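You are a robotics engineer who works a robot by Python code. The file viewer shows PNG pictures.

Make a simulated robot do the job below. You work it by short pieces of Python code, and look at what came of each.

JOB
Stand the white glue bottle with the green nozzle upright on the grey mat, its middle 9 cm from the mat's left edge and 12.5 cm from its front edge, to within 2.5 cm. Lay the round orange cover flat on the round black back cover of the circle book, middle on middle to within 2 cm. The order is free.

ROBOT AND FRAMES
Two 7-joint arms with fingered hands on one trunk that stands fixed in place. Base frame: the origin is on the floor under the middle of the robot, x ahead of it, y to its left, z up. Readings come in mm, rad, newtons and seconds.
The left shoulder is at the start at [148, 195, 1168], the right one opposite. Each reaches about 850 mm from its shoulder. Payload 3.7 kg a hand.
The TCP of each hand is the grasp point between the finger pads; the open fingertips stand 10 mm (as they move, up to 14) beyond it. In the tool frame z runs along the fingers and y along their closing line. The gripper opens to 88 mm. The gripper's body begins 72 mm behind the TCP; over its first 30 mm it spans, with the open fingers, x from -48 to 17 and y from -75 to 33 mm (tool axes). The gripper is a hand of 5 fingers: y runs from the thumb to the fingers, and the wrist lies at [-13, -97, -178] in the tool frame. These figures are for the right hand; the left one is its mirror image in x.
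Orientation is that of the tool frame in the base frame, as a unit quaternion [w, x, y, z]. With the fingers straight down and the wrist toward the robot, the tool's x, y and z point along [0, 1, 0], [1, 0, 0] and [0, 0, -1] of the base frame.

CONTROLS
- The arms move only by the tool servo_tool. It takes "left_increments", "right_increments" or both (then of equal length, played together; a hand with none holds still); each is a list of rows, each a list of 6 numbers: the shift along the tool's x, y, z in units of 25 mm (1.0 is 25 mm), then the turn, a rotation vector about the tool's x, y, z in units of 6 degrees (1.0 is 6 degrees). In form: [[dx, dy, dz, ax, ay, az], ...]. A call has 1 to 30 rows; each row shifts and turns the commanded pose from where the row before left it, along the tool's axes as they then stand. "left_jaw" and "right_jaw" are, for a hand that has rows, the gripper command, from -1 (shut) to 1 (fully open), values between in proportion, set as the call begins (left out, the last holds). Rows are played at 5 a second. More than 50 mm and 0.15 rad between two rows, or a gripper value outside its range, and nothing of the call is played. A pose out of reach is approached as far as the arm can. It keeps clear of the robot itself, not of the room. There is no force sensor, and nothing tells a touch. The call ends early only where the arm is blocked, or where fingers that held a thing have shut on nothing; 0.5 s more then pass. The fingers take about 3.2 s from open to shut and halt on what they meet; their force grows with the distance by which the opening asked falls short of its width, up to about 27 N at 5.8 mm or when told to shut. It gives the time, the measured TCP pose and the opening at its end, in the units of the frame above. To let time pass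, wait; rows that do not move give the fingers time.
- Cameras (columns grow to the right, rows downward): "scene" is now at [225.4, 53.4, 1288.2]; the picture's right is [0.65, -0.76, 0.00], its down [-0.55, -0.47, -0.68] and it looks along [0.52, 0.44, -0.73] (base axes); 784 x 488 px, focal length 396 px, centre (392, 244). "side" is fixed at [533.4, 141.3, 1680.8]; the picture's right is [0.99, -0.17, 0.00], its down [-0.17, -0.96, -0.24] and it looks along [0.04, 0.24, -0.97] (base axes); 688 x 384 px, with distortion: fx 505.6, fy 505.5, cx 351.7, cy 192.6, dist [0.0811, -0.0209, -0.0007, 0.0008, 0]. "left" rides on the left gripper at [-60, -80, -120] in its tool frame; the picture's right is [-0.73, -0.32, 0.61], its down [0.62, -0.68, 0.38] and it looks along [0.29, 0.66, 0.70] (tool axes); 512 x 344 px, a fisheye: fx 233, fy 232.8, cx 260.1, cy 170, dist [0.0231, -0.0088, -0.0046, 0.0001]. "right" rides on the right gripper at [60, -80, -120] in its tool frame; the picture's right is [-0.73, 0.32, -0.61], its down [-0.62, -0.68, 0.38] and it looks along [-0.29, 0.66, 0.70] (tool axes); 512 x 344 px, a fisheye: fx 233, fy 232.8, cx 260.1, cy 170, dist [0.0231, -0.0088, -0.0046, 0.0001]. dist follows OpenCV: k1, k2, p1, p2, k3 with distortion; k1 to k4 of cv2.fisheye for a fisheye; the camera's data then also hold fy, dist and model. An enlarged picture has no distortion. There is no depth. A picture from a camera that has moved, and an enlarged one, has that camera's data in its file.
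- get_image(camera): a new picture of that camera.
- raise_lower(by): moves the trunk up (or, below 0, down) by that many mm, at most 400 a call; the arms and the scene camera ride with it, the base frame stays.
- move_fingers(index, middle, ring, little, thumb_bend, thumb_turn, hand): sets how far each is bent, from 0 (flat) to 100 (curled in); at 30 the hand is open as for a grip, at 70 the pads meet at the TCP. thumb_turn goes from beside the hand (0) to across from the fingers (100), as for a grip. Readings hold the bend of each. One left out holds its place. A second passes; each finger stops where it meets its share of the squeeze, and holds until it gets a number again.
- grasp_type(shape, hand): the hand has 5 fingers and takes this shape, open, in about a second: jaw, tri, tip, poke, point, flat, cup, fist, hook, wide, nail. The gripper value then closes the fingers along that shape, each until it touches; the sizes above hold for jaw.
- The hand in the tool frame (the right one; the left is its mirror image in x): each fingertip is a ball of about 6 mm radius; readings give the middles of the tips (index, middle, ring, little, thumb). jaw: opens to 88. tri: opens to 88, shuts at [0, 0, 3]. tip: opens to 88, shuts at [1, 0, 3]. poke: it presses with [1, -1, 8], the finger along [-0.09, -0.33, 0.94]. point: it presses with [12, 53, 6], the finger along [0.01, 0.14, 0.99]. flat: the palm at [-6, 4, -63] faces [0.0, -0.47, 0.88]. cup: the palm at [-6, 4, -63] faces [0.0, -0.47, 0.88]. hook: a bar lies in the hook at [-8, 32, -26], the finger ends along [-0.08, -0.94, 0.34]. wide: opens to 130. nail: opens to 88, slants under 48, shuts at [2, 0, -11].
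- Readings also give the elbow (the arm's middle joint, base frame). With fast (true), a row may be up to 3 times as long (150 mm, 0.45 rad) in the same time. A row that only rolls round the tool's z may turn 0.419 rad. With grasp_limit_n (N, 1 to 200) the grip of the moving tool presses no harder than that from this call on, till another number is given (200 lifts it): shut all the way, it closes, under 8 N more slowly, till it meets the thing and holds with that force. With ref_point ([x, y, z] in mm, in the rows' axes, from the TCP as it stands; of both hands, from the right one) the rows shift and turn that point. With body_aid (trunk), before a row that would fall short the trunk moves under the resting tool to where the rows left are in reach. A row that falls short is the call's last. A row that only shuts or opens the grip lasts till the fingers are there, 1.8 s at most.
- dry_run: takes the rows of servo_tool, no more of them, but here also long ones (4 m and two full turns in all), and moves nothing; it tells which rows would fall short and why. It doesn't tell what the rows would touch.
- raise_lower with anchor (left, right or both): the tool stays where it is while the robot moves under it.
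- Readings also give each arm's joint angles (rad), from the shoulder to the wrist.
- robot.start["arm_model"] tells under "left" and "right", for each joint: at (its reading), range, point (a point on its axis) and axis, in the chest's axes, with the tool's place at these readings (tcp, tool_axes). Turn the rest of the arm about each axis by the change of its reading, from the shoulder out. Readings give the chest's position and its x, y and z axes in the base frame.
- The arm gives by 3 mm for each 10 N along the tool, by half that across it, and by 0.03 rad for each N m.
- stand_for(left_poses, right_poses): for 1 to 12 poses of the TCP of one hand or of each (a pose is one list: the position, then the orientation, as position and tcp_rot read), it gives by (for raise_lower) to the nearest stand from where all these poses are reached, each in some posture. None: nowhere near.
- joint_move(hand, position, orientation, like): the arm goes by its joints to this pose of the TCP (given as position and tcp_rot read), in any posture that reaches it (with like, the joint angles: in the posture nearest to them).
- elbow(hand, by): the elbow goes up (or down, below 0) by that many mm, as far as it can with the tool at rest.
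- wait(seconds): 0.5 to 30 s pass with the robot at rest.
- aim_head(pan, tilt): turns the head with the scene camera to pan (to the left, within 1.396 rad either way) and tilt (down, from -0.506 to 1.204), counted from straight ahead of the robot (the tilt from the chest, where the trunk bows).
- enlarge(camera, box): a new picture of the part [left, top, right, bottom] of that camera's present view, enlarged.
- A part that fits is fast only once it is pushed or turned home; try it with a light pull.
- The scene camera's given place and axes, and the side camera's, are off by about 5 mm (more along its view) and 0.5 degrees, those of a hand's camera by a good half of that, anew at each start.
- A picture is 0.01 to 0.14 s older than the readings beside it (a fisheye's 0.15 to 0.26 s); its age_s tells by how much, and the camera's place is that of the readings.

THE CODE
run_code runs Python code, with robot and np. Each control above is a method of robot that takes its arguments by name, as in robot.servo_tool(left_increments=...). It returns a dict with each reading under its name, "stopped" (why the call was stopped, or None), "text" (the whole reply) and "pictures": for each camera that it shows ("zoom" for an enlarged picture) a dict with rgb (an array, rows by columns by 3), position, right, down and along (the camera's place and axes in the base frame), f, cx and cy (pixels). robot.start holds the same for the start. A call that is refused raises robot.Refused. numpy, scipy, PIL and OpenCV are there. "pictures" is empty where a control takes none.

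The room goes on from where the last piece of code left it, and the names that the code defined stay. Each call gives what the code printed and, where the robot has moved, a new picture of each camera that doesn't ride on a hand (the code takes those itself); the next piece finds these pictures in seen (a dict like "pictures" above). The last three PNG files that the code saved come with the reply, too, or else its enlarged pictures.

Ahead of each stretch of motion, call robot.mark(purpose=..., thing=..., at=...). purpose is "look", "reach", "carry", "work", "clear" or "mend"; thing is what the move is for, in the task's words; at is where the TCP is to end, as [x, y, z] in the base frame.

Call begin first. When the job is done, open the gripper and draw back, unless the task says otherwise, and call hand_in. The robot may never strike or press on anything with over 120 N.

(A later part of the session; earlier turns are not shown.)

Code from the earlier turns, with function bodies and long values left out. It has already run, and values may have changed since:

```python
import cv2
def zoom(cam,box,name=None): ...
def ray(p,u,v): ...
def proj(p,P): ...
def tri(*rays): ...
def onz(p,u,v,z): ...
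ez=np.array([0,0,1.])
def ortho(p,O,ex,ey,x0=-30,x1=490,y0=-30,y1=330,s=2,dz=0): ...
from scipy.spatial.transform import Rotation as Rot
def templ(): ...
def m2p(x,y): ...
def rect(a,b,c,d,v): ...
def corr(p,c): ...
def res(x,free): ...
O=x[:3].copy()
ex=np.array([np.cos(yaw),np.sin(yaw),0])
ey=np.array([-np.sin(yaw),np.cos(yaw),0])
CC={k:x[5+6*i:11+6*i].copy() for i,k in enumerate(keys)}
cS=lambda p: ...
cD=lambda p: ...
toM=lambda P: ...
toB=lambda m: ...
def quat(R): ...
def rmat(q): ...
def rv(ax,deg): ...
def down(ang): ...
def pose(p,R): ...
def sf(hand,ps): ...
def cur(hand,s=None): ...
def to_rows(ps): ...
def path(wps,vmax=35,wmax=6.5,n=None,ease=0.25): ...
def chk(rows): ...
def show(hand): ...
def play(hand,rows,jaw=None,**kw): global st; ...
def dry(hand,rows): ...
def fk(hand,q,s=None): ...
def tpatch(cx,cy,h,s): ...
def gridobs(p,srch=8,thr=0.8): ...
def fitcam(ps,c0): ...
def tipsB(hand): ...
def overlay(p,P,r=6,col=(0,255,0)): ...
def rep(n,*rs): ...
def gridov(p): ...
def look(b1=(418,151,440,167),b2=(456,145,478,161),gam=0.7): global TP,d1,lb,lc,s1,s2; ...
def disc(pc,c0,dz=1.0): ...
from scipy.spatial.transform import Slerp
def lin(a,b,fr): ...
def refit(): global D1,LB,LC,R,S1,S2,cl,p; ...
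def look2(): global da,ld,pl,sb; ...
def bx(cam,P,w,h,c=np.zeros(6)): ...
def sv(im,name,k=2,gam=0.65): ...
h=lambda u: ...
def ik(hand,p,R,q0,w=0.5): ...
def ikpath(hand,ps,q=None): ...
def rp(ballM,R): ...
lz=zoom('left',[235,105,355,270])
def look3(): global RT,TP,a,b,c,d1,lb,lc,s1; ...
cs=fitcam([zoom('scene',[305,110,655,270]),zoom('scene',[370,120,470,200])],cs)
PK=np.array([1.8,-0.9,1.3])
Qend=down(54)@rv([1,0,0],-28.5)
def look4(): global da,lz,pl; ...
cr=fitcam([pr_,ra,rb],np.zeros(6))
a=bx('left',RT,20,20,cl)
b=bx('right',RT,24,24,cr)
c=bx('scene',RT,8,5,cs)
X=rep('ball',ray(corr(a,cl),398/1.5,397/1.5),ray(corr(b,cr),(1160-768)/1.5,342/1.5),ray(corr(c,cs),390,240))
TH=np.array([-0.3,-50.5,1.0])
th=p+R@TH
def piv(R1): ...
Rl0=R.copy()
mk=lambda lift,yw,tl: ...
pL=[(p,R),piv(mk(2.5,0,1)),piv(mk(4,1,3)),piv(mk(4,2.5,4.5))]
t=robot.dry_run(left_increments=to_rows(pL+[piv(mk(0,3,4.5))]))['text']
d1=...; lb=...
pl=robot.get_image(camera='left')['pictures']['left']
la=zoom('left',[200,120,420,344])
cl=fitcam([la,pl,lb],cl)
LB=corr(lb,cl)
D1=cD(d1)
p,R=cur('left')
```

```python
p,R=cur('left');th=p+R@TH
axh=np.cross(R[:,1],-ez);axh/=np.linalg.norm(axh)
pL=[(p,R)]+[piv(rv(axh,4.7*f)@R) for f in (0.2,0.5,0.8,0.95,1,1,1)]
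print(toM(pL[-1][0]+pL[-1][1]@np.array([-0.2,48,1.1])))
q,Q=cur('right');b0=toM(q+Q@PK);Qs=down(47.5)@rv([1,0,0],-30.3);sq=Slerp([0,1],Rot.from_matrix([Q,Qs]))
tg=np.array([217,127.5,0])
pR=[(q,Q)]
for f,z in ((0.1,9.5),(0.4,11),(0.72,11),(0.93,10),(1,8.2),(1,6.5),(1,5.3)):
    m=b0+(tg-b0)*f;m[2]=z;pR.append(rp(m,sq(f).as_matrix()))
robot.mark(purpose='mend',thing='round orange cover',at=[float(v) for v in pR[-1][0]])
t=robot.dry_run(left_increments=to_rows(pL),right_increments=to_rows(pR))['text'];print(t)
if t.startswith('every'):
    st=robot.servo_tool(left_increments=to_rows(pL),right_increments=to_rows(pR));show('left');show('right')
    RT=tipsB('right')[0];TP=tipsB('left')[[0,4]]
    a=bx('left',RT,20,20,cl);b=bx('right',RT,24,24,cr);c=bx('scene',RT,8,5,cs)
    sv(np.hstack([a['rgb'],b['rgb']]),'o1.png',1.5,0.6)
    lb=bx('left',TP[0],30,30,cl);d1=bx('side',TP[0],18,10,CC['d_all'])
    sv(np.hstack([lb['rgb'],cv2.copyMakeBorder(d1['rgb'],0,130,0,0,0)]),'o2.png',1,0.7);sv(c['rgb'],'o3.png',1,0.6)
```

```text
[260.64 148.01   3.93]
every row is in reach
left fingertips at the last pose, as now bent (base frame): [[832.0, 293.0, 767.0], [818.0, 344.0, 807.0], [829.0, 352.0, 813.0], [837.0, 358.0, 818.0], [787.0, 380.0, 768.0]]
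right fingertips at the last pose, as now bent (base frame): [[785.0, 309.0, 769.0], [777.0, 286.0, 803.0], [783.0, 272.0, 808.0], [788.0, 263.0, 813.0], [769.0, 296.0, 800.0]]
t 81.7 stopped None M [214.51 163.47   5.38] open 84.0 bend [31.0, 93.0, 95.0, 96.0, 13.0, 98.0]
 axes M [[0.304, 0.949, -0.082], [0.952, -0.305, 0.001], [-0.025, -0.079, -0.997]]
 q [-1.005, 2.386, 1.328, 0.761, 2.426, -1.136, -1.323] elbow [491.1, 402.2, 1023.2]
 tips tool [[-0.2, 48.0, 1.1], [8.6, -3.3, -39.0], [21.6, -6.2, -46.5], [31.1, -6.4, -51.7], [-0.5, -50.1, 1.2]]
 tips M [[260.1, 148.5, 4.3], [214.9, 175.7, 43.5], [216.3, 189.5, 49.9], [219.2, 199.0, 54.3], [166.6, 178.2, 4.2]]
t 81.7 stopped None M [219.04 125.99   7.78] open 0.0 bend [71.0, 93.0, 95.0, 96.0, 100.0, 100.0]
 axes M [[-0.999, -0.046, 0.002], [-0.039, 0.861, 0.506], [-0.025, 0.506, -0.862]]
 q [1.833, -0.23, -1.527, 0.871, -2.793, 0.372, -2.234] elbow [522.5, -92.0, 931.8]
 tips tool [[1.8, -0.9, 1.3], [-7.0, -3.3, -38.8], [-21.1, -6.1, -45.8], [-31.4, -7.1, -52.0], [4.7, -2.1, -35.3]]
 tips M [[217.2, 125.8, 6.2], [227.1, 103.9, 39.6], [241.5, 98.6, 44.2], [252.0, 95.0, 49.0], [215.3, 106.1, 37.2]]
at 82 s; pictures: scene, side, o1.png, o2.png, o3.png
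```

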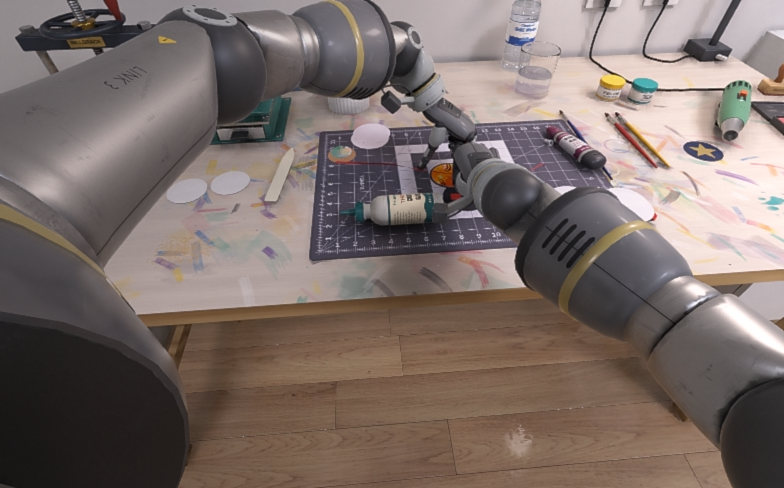

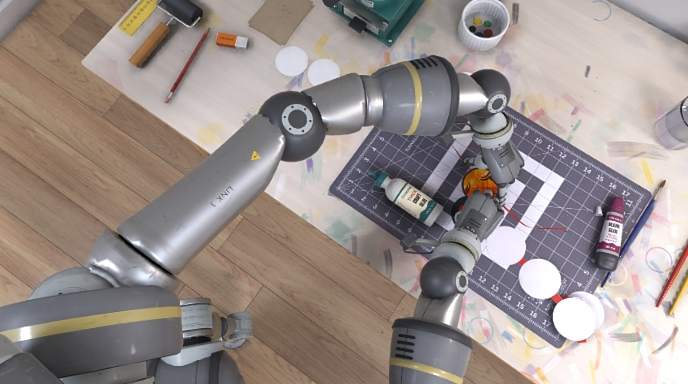

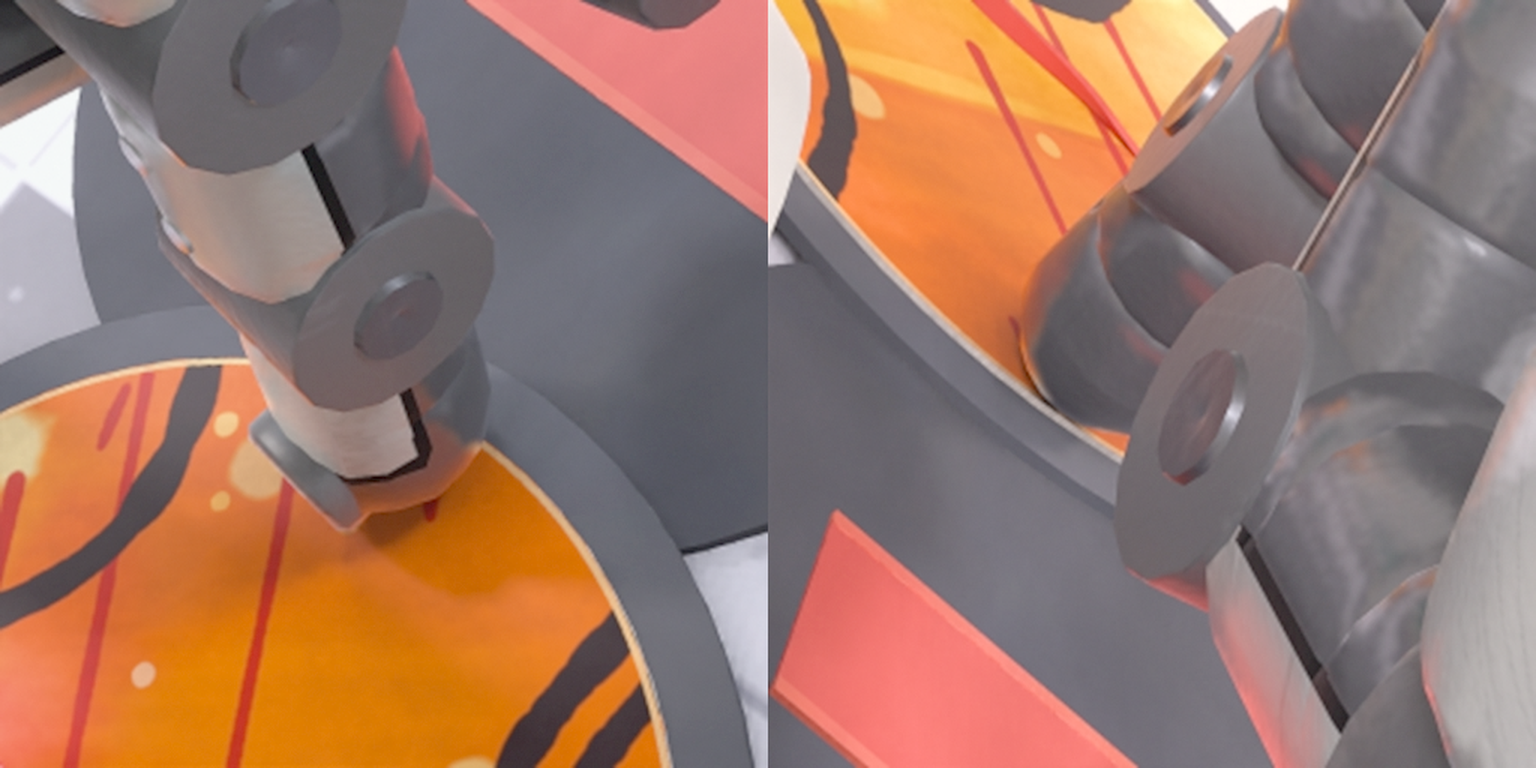

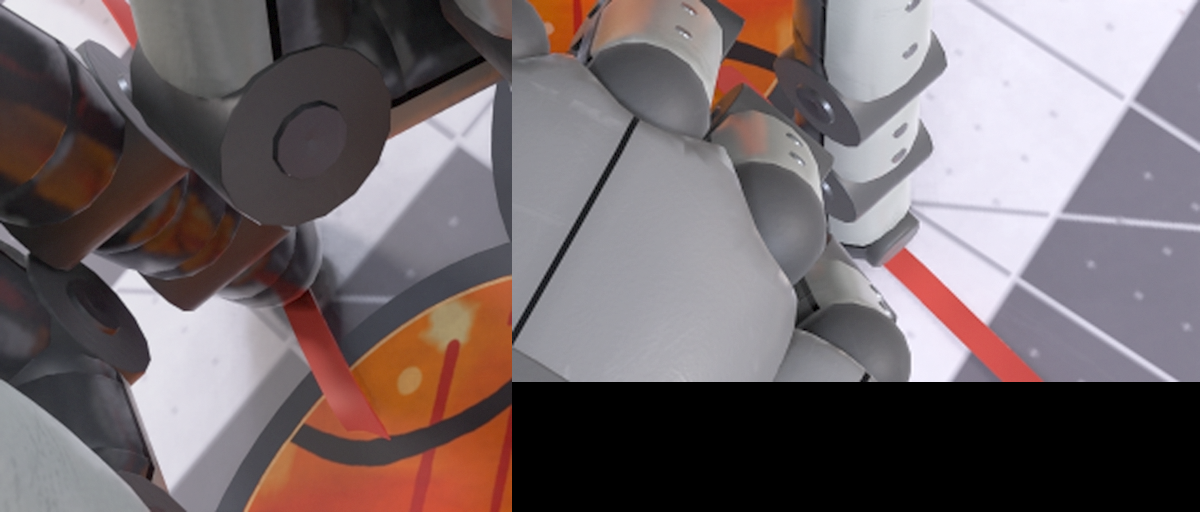

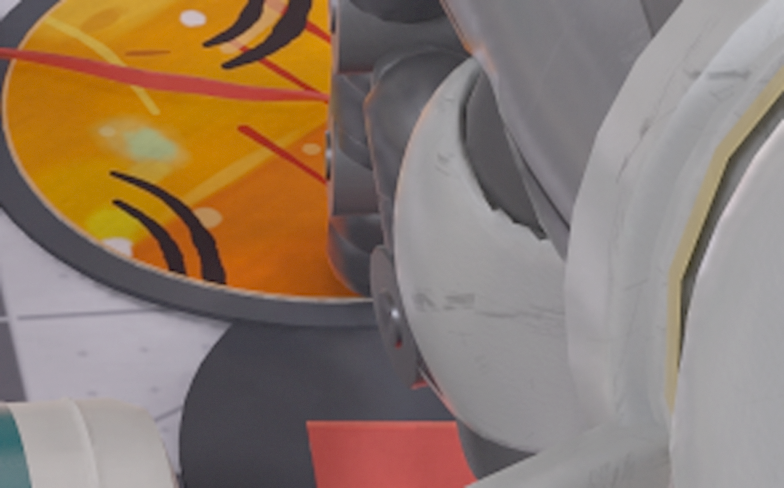

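```python
q,Q=cur('right');ball0=toM(q+Q@PK);Q0=Q.copy()
dM=np.array([226-213.6,99.6-155.6,0])
slq=Slerp([0,1],Rot.from_matrix([Q0,Qend]))
robot.mark(purpose='carry',thing='round orange cover',at=[float(v) for v in rp(ball0+dM,Qend)[0]])
pR=[(q,Q)]+[rp(ball0+dM*f+[0,0,-0.8],slq(f).as_matrix()) for f in (0.0,0.04,0.09)]
play('right',to_rows(pR))
look4()
print(disc(corr(lz,cl),(214.5,152.5),1.2),disc(cD(bx('side',toB((214,155,0)),45,25,CC['d_all'])),(214.5,152.5),1.2))
```

```text
t 82.8 stopped None M [219.11 123.24   6.98] open 0.0 bend [70.0, 93.0, 95.0, 96.0, 100.0, 100.0]
 axes M [[-0.998, -0.055, 0.004], [-0.046, 0.861, 0.507], [-0.031, 0.506, -0.862]]
 q [1.826, -0.209, -1.527, 0.906, -2.8, 0.375, -2.234] elbow [524.6, -95.2, 932.9]
 tips tool [[1.7, 1.8, 3.4], [-7.0, -3.3, -38.8], [-21.1, -6.1, -45.8], [-31.4, -7.1, -52.0], [4.7, -2.1, -35.3]]
 tips M [[217.2, 126.4, 5.0], [227.5, 101.2, 38.7], [241.9, 96.0, 43.3], [252.4, 92.5, 48.1], [215.6, 103.3, 36.4]]
(array([214.71, 154.8 ,  32.1 ]), 83) (array([213.68, 153.98,  31.69]), 64)
at 83 s; pictures: scene, side, o1.png, o2.png
```

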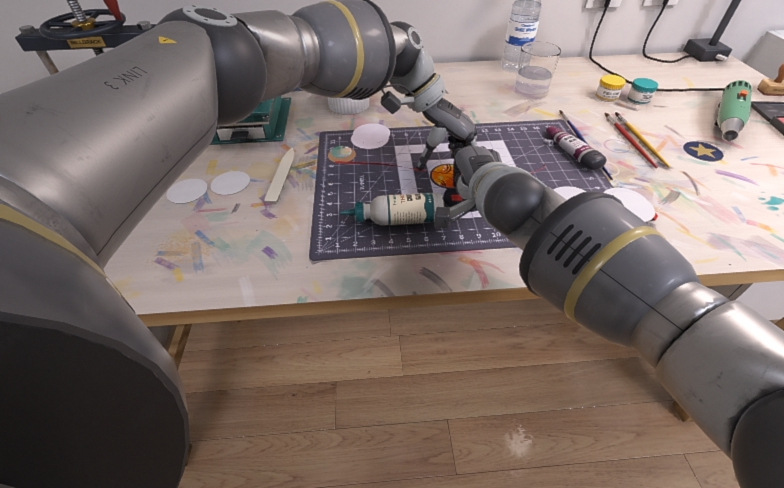

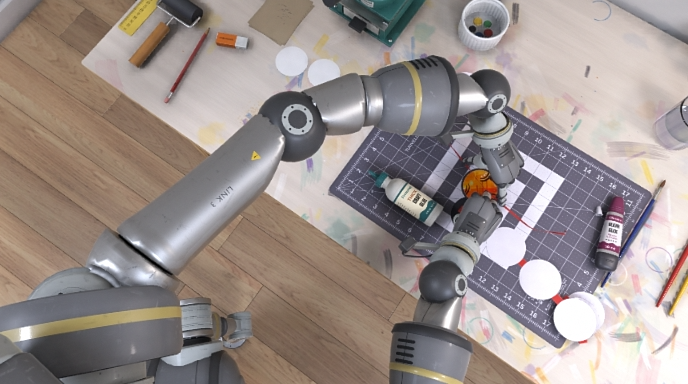

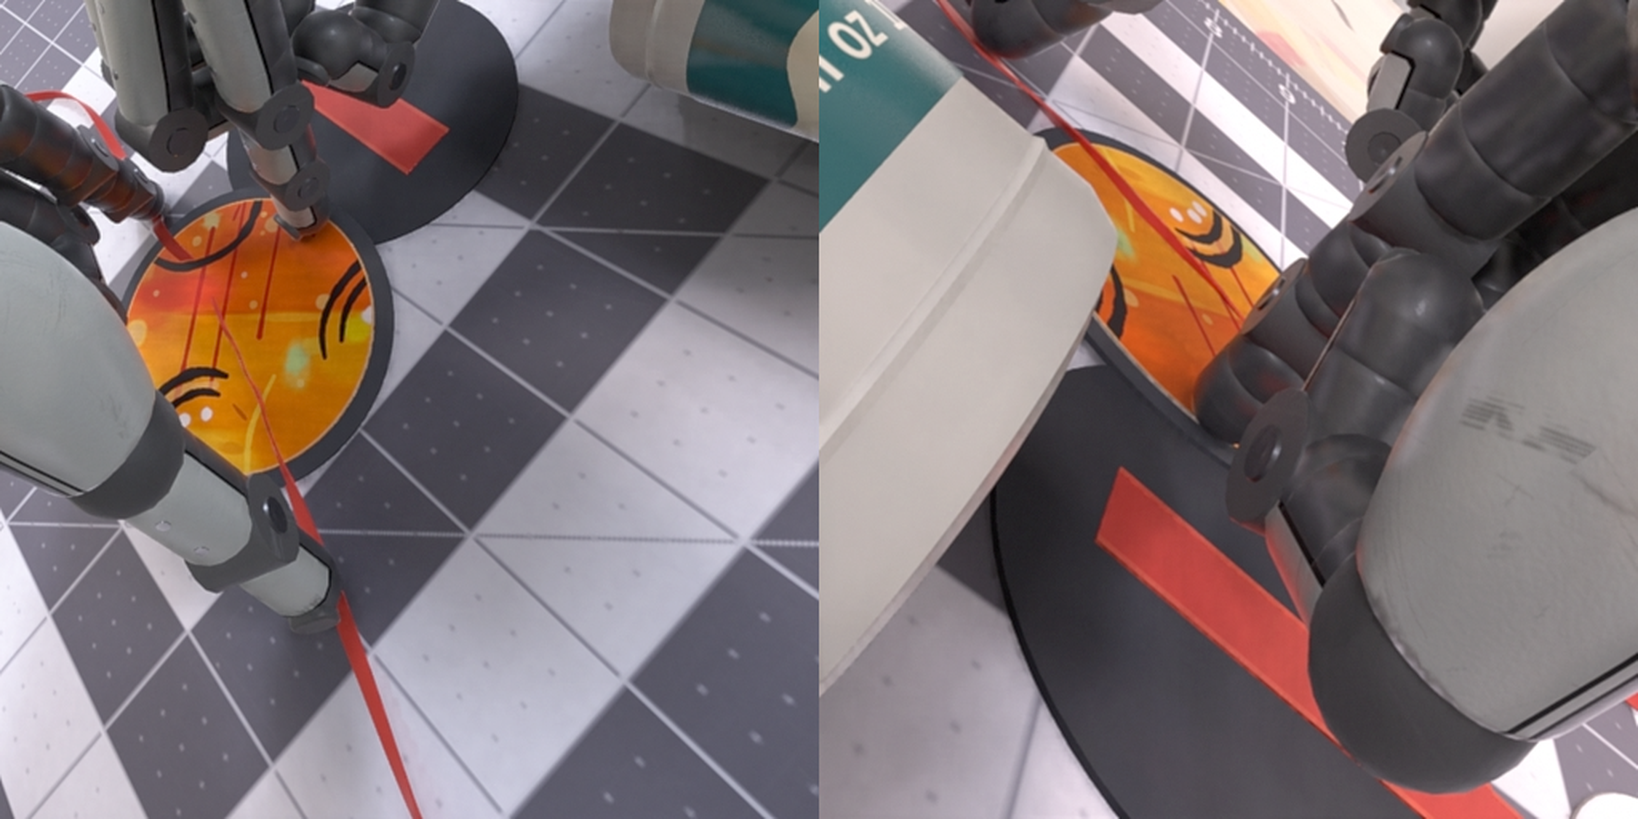

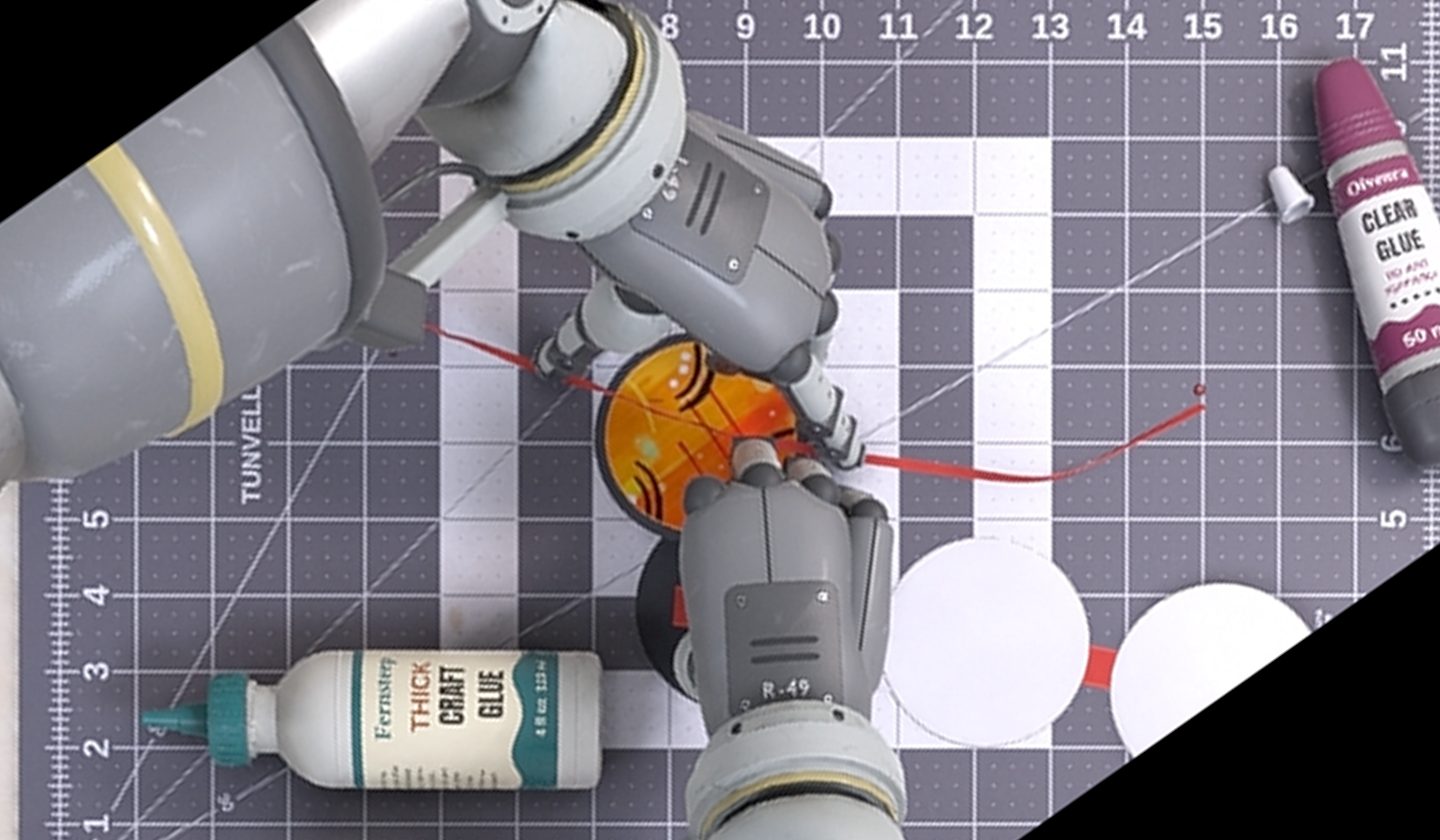

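```python
p,R=cur('left');pA=toM(p);RA=R.copy()
RB=down(-34)@rv([1,0,0],-0.1);pB=np.array([203,198.5,pA[2]])
slr=Slerp([0,1],Rot.from_matrix([RA,RB]))
def ribp(f):
    m=pA+(pB-pA)*f;m[0]+=3*np.sin(np.pi*f)
    Rf=slr(f).as_matrix();y=Rf[:,1];ax=np.cross(y,-ez);Rf=rv(ax,np.degrees(np.arcsin(y[2])))@Rf
    return (toB(m),Rf)
IX=np.array([-0.2,48,1.1])
for f in (0,.25,.5,.75,1):
    a_,b_=ribp(f);print(toM(a_+b_@IX),toM(a_+b_@TH))
robot.mark(purpose='mend',thing='red ribbon caught in the round orange cover',at=[float(v) for v in ribp(1)[0]])
t=robot.dry_run(left_increments=to_rows([ribp(f) for f in np.linspace(0,1,8)]))['text'];print(t)
if t.startswith('every'):
    play('left',to_rows([(p,R)]+[ribp(f) for f in (0.03,0.08,0.14,0.2,0.25)]))
    look4()
```

```text
[260.13 148.39   4.5 ] [166.31 178.39   4.61]
[260.89 163.04   4.5 ] [164.05 181.05   4.6 ]
[259.66 177.83   4.49] [161.32 183.56   4.6 ]
[255.91 192.67   4.49] [157.63 186.03   4.59]
[250.16 207.47   4.48] [153.49 188.57   4.58]
every row is in reach
left fingertips at the last pose, as now bent (base frame): [[868.0, 341.0, 767.0], [828.0, 377.0, 808.0], [833.0, 389.0, 815.0], [837.0, 397.0, 821.0], [784.0, 396.0, 768.0]]
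t 84.7 stopped None M [213.24 171.25   6.08] open 75.6 bend [32.0, 93.0, 95.0, 96.0, 35.0, 98.0]
 axes M [[0.18, 0.982, -0.063], [0.983, -0.181, -0.007], [-0.018, -0.06, -0.998]]
 q [-0.986, 2.34, 1.3, 0.846, 2.396, -1.016, -1.196] elbow [483.0, 415.0, 1028.8]
 tips tool [[0.4, 49.6, 1.4], [8.6, -3.3, -39.0], [21.6, -6.2, -46.5], [31.1, -6.4, -51.7], [-0.5, -50.1, 1.2]]
 tips M [[262.1, 162.6, 4.3], [212.3, 182.6, 44.5], [211.9, 196.4, 51.2], [213.5, 206.1, 55.8], [163.9, 179.8, 5.3]]
at 86 s; pictures: scene, side, o1.png, o2.png
```

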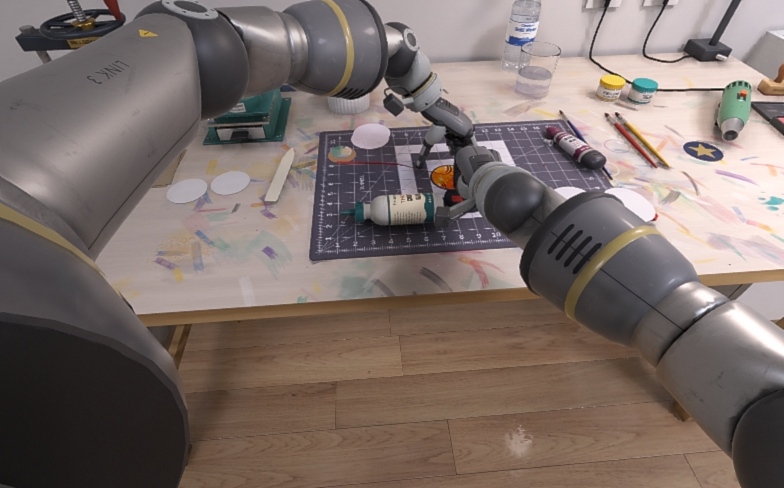

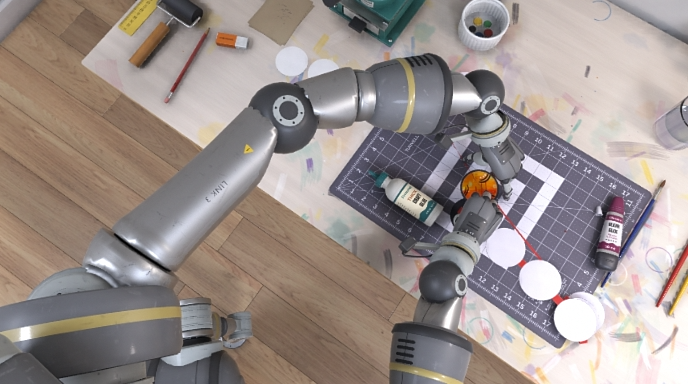

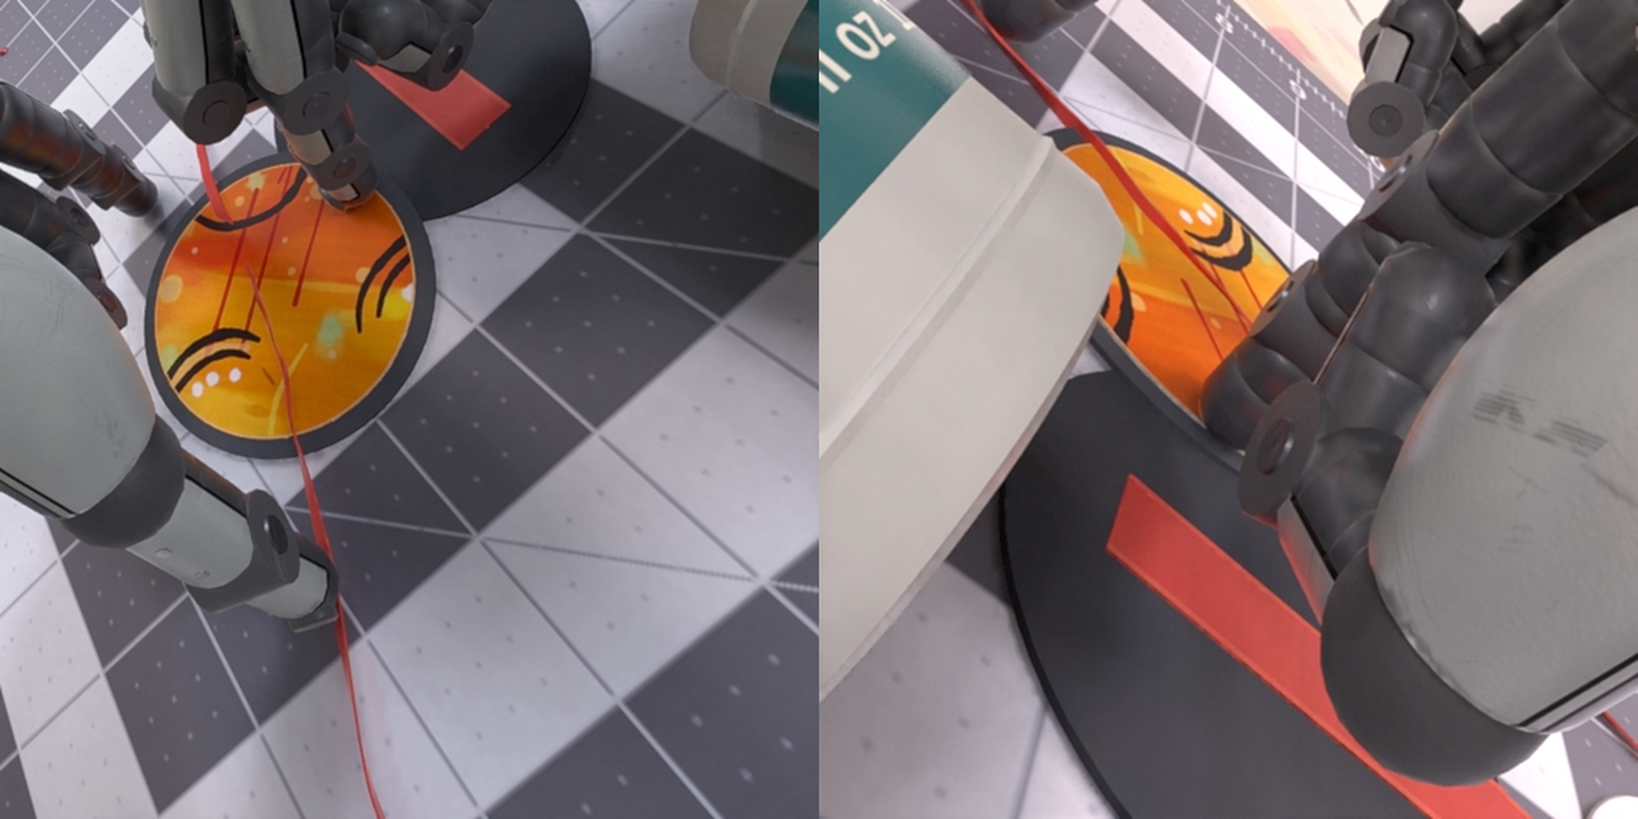

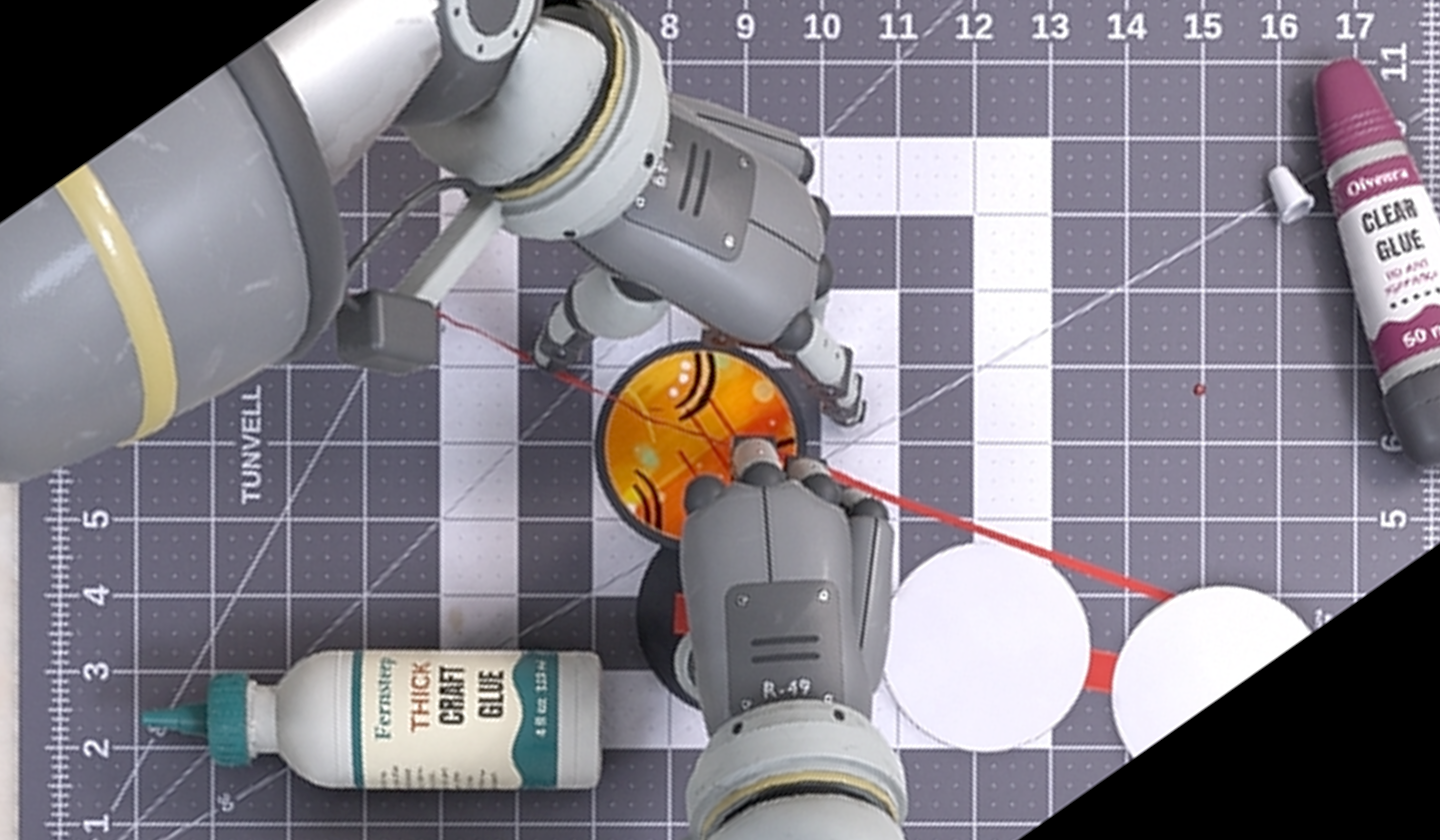

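```python
pl=robot.get_image(camera='left')['pictures']['left'];la=zoom('left',[200,120,420,344]);cl=fitcam([la,pl],cl)
cs=fitcam([zoom('scene',[305,110,655,270]),zoom('scene',[370,120,470,200])],cs)
Pc=toB((180,170,3))
sz=bx('scene',Pc,32,20,cs);dz=bx('side',Pc,45,25,CC['d_all'])
SZ=corr(sz,cs);DZ=cD(dz);LZ=corr(zoom('left',[240,150,350,344]),cl)
sv(np.vstack([ortho(c,O,ex,ey,130,250,140,200,8) for c in (DZ,SZ,LZ)]),'o1.png',1,0.8)
sv(bx('right',Pc,30,30,cr)['rgb'],'o2.png',2,0.8)
sv(sz['rgb'],'o3.png',1.6,0.8)
print(disc(LZ,(214.5,152.5),1.2),disc(cD(bx('side',toB((214,155,0)),45,25,CC['d_all'])),(214.5,152.5),1.2))
```

```text
n [17, 21] med px 0.18316083359201585 [ 1.35 -1.38  1.07] [-0.02  0.24  0.1 ]
n [48, 25] med px 0.17124956066766117 [-2.78 -2.8   2.05] [0.53 0.4  0.02]
(array([215.1 , 156.7 ,  31.85]), 87) (array([214.04, 151.37,  31.77]), 76)
at 93 s; pictures: o1.png, o2.png, o3.png
```

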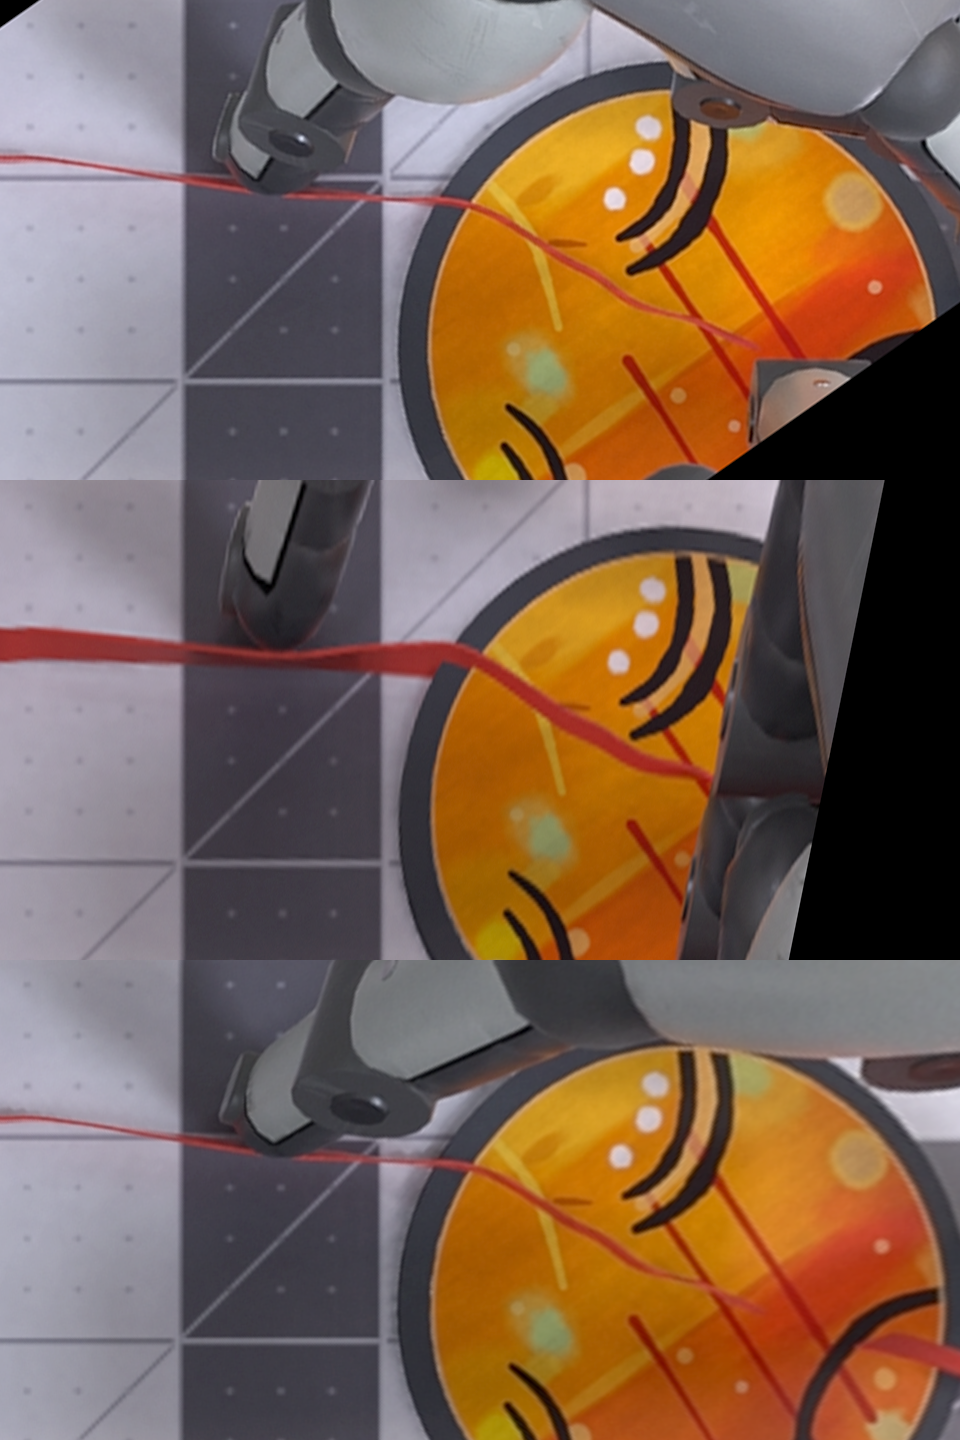

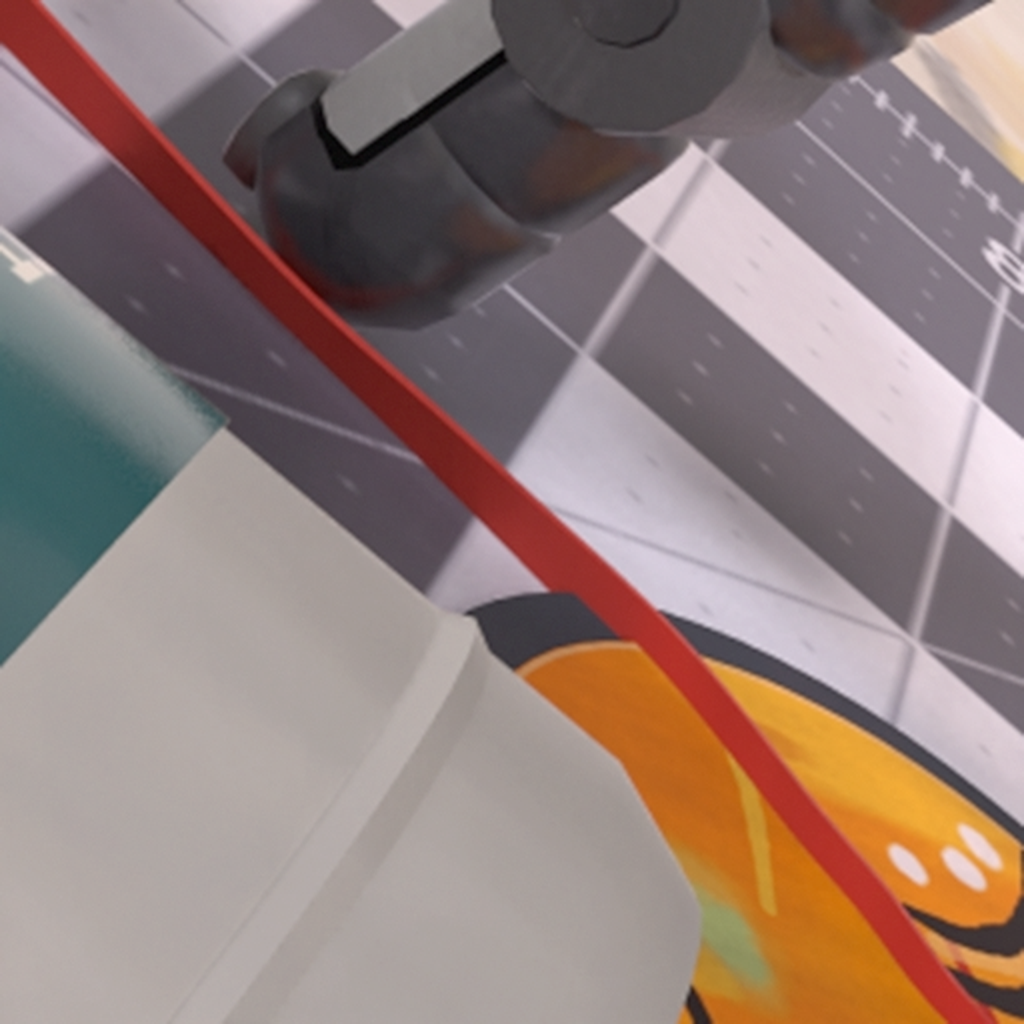

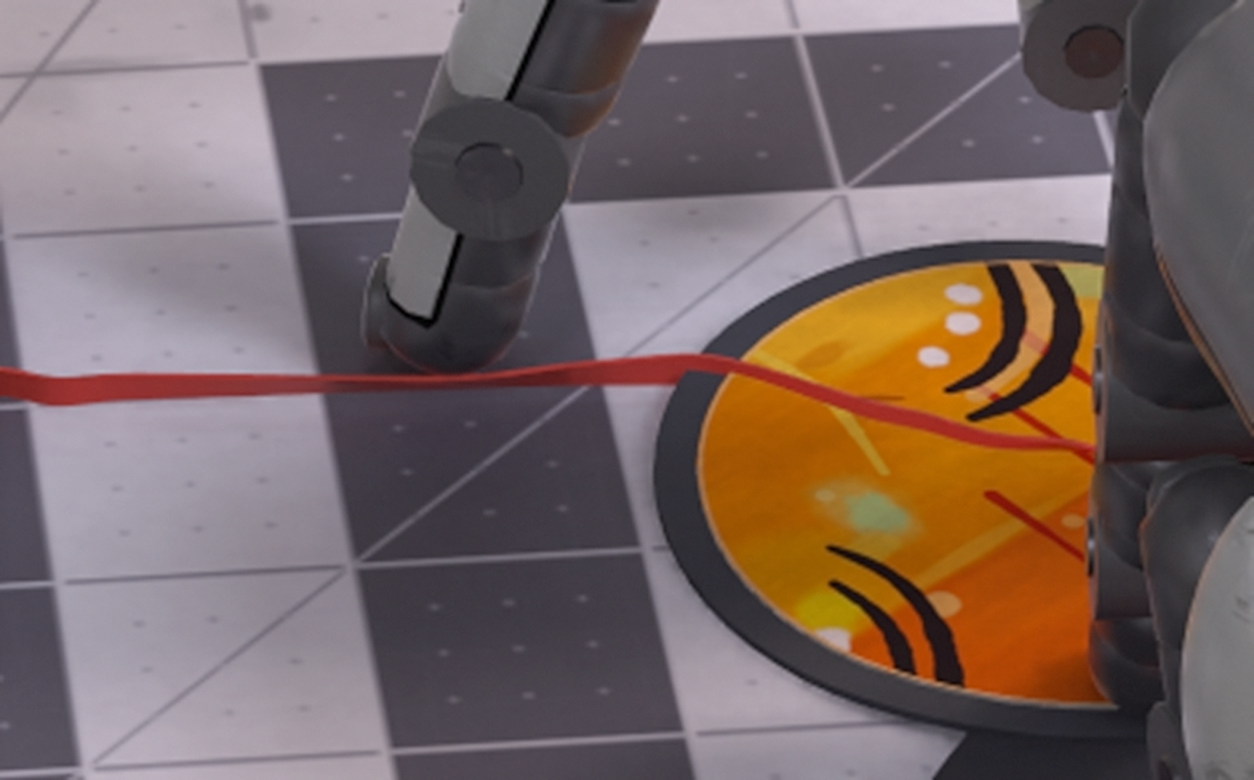

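```python
import time
ims=[]
for i in range(8):
    r=robot.enlarge(camera='side',box=[430,150,530,230]);zz=cD(r['pictures']['zoom'])
    print(i,disc(zz,(214.5,154),1.2)[0]);ims.append(ortho(zz,O,ex,ey,150,300,60,200,2.5))
    time.sleep(0.1)
sv(np.vstack([np.hstack(ims[:4]),np.hstack(ims[4:])]),'o1.png',1,0.8)
for i in range(3):
    st=robot.wait(seconds=0.5);print(st['t'],toM(cur('right')[0]),st['right_fingertips'][0],st['right_bend'],'|',toM(cur('left')[0]),st['left_fingertips'][0],st['left_fingertips'][4],st['left_opening'])
```

```text
0 [215.14 155.27  31.8 ]
1 [215.13 155.23  31.8 ]
2 [215.05 154.94  31.81]
3 [215.01 154.83  31.81]
4 [214.96 154.86  31.81]
5 [214.88 154.48  31.8 ]
6 [215.07 154.06  31.8 ]
7 [215.07 154.25  31.79]
97.5 [219.25 123.38   7.28] [2.4, -1.6, 2.0] [71.0, 93.0, 95.0, 96.0, 100.0, 100.0] | [213.45 171.04   6.08] [0.4, 49.6, 1.4] [-0.5, -50.1, 1.2] 75.6
98.1 [219.18 123.45   7.28] [2.0, -1.6, 2.3] [71.0, 93.0, 95.0, 96.0, 100.0, 100.0] | [213.52 170.97   5.98] [0.4, 49.6, 1.4] [-0.5, -50.1, 1.2] 75.6
98.7 [219.25 123.38   7.28] [1.7, -1.0, 2.3] [71.0, 93.0, 95.0, 96.0, 100.0, 100.0] | [213.59 171.04   6.08] [0.4, 49.6, 1.4] [-0.5, -50.1, 1.2] 75.6
at 99 s; pictures: scene, side, o1.png
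```

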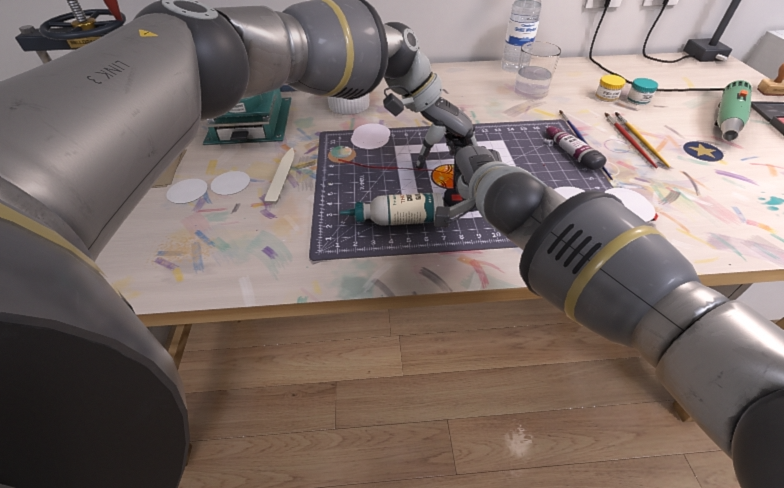

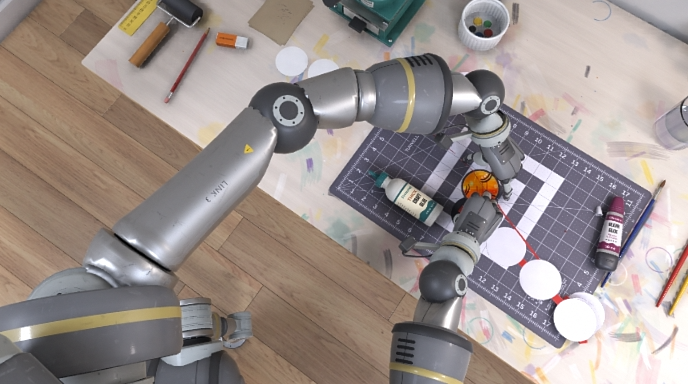

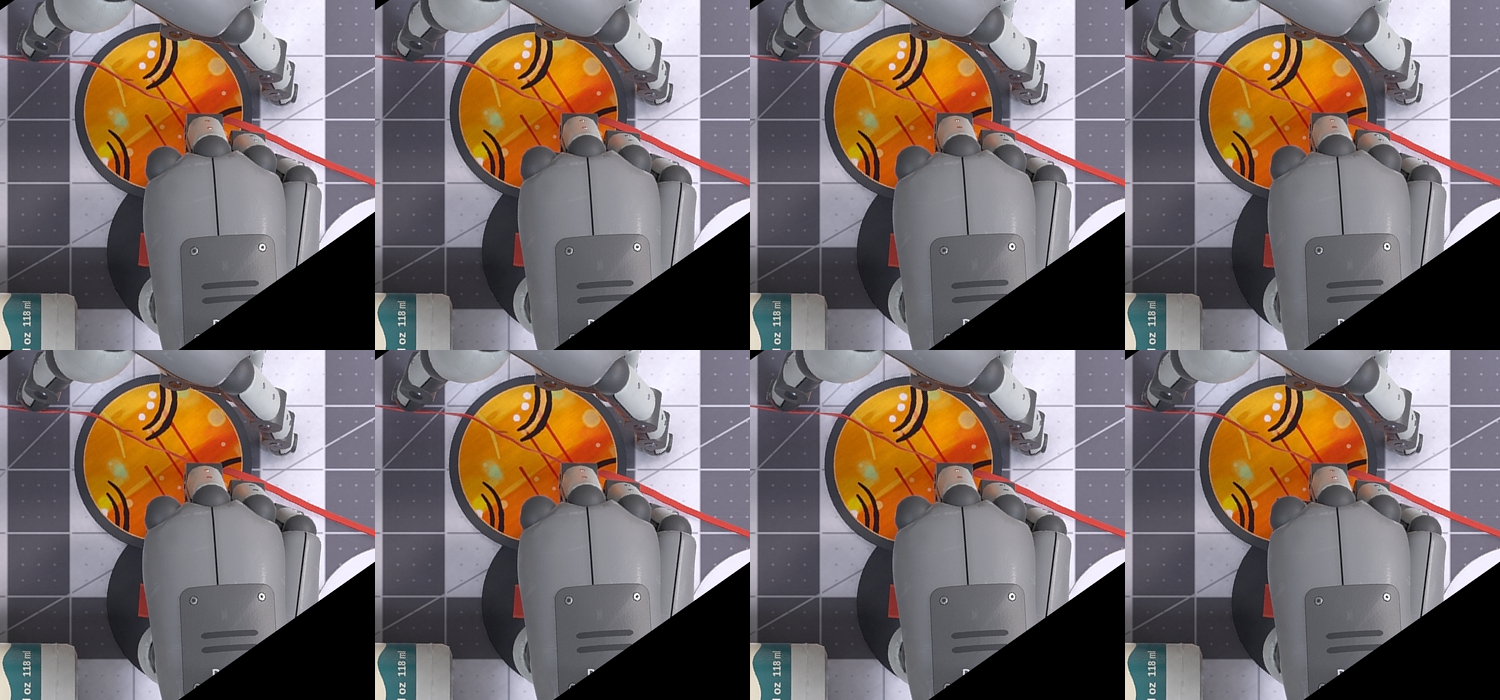

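```python
def cordy(c,xs,y0=150,y1=200,dz=0.7):
    out=[]
    for x_ in xs:
        im=ortho(c,O,ex,ey,x_-1,x_+1,y0,y1,8,dz).astype(float)
        w=np.clip(im[...,0]-np.maximum(im[...,1],im[...,2])-35,0,None)*(np.abs(im[...,1]-im[...,2])<25);w=w.sum(1)
        out.append(round(y1-(w*np.arange(len(w))).sum()/w.sum()/8,2) if w.sum()>50 else np.nan)
    return np.array(out)
xs=np.array([135,145,152,158,170,175,179])
dz=cD(bx('side',toB((160,176,0)),45,25,CC['d_all']));ys=cordy(dz,xs);print(ys)
ok=~np.isnan(ys);yc=np.interp(168,xs[ok],ys[ok]);print(yc)
p,R=cur('left');th0=toM(p+R@TH)
RT2=down(-45-3)@rv([1,0,0],-8)
slr=Slerp([0,1],Rot.from_matrix([R,RT2]))
def lp(m,R): return (toB(m)-R@TH,R)
tg=np.array([168.8,yc+0.8,0])
pL=[(p,R)]
for f,g,z in ((0.0,0.25,8),(0.4,0.6,10.5),(0.85,0.9,10.5),(1,1,9.5)):
    m=th0+(tg-th0)*f;m[2]=z;pL.append(lp(m,slr(g).as_matrix()))
robot.mark(purpose='mend',thing='red ribbon caught in the round orange cover',at=[float(v) for v in pL[-1][0]])
play('left',to_rows(pL))
TP=tipsB('left')[[0,4]]
lc=bx('left',TP[1],30,30,cl);s1=bx('scene',TP[1],14,9,cs);d1=bx('side',TP[1],27,15,CC['d_all'])
print(cordy(cD(d1),xs),cordy(corr(s1,cs),xs,dz=1.0))
sv(np.hstack([overlay(corr(s1,cs),TP[1]),cv2.copyMakeBorder(overlay(cD(d1),TP[1]),0,106,0,0,0)]),'o1.png',1,0.7)
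```

```text
[179.76 178.51 177.36 176.43 175.22 175.05 174.75]
175.42166666666668
t 102.2 stopped None M [219.32 175.21  15.98] open 75.6 bend [32.0, 93.0, 95.0, 96.0, 35.0, 98.0]
 axes M [[0.049, 0.999, 0.002], [0.988, -0.049, 0.144], [0.144, -0.005, -0.99]]
 q [-0.998, 2.213, 1.339, 1.056, 2.416, -0.766, -1.134] elbow [453.9, 444.1, 1031.3]
 tips tool [[0.4, 49.6, 1.4], [8.6, -3.3, -39.0], [21.6, -6.2, -46.5], [31.1, -6.4, -51.7], [-0.5, -50.1, 1.2]]
 tips M [[268.6, 173.2, 21.7], [210.9, 184.2, 54.1], [207.6, 197.3, 61.2], [207.1, 206.8, 66.3], [169.9, 177.2, 7.6]]
[182.71 180.77 178.94 177.46    nan 174.22 173.57] [183.34 181.31 179.55 178.33 175.76 174.87 173.92]
at 103 s; pictures: scene, side, o1.png
```

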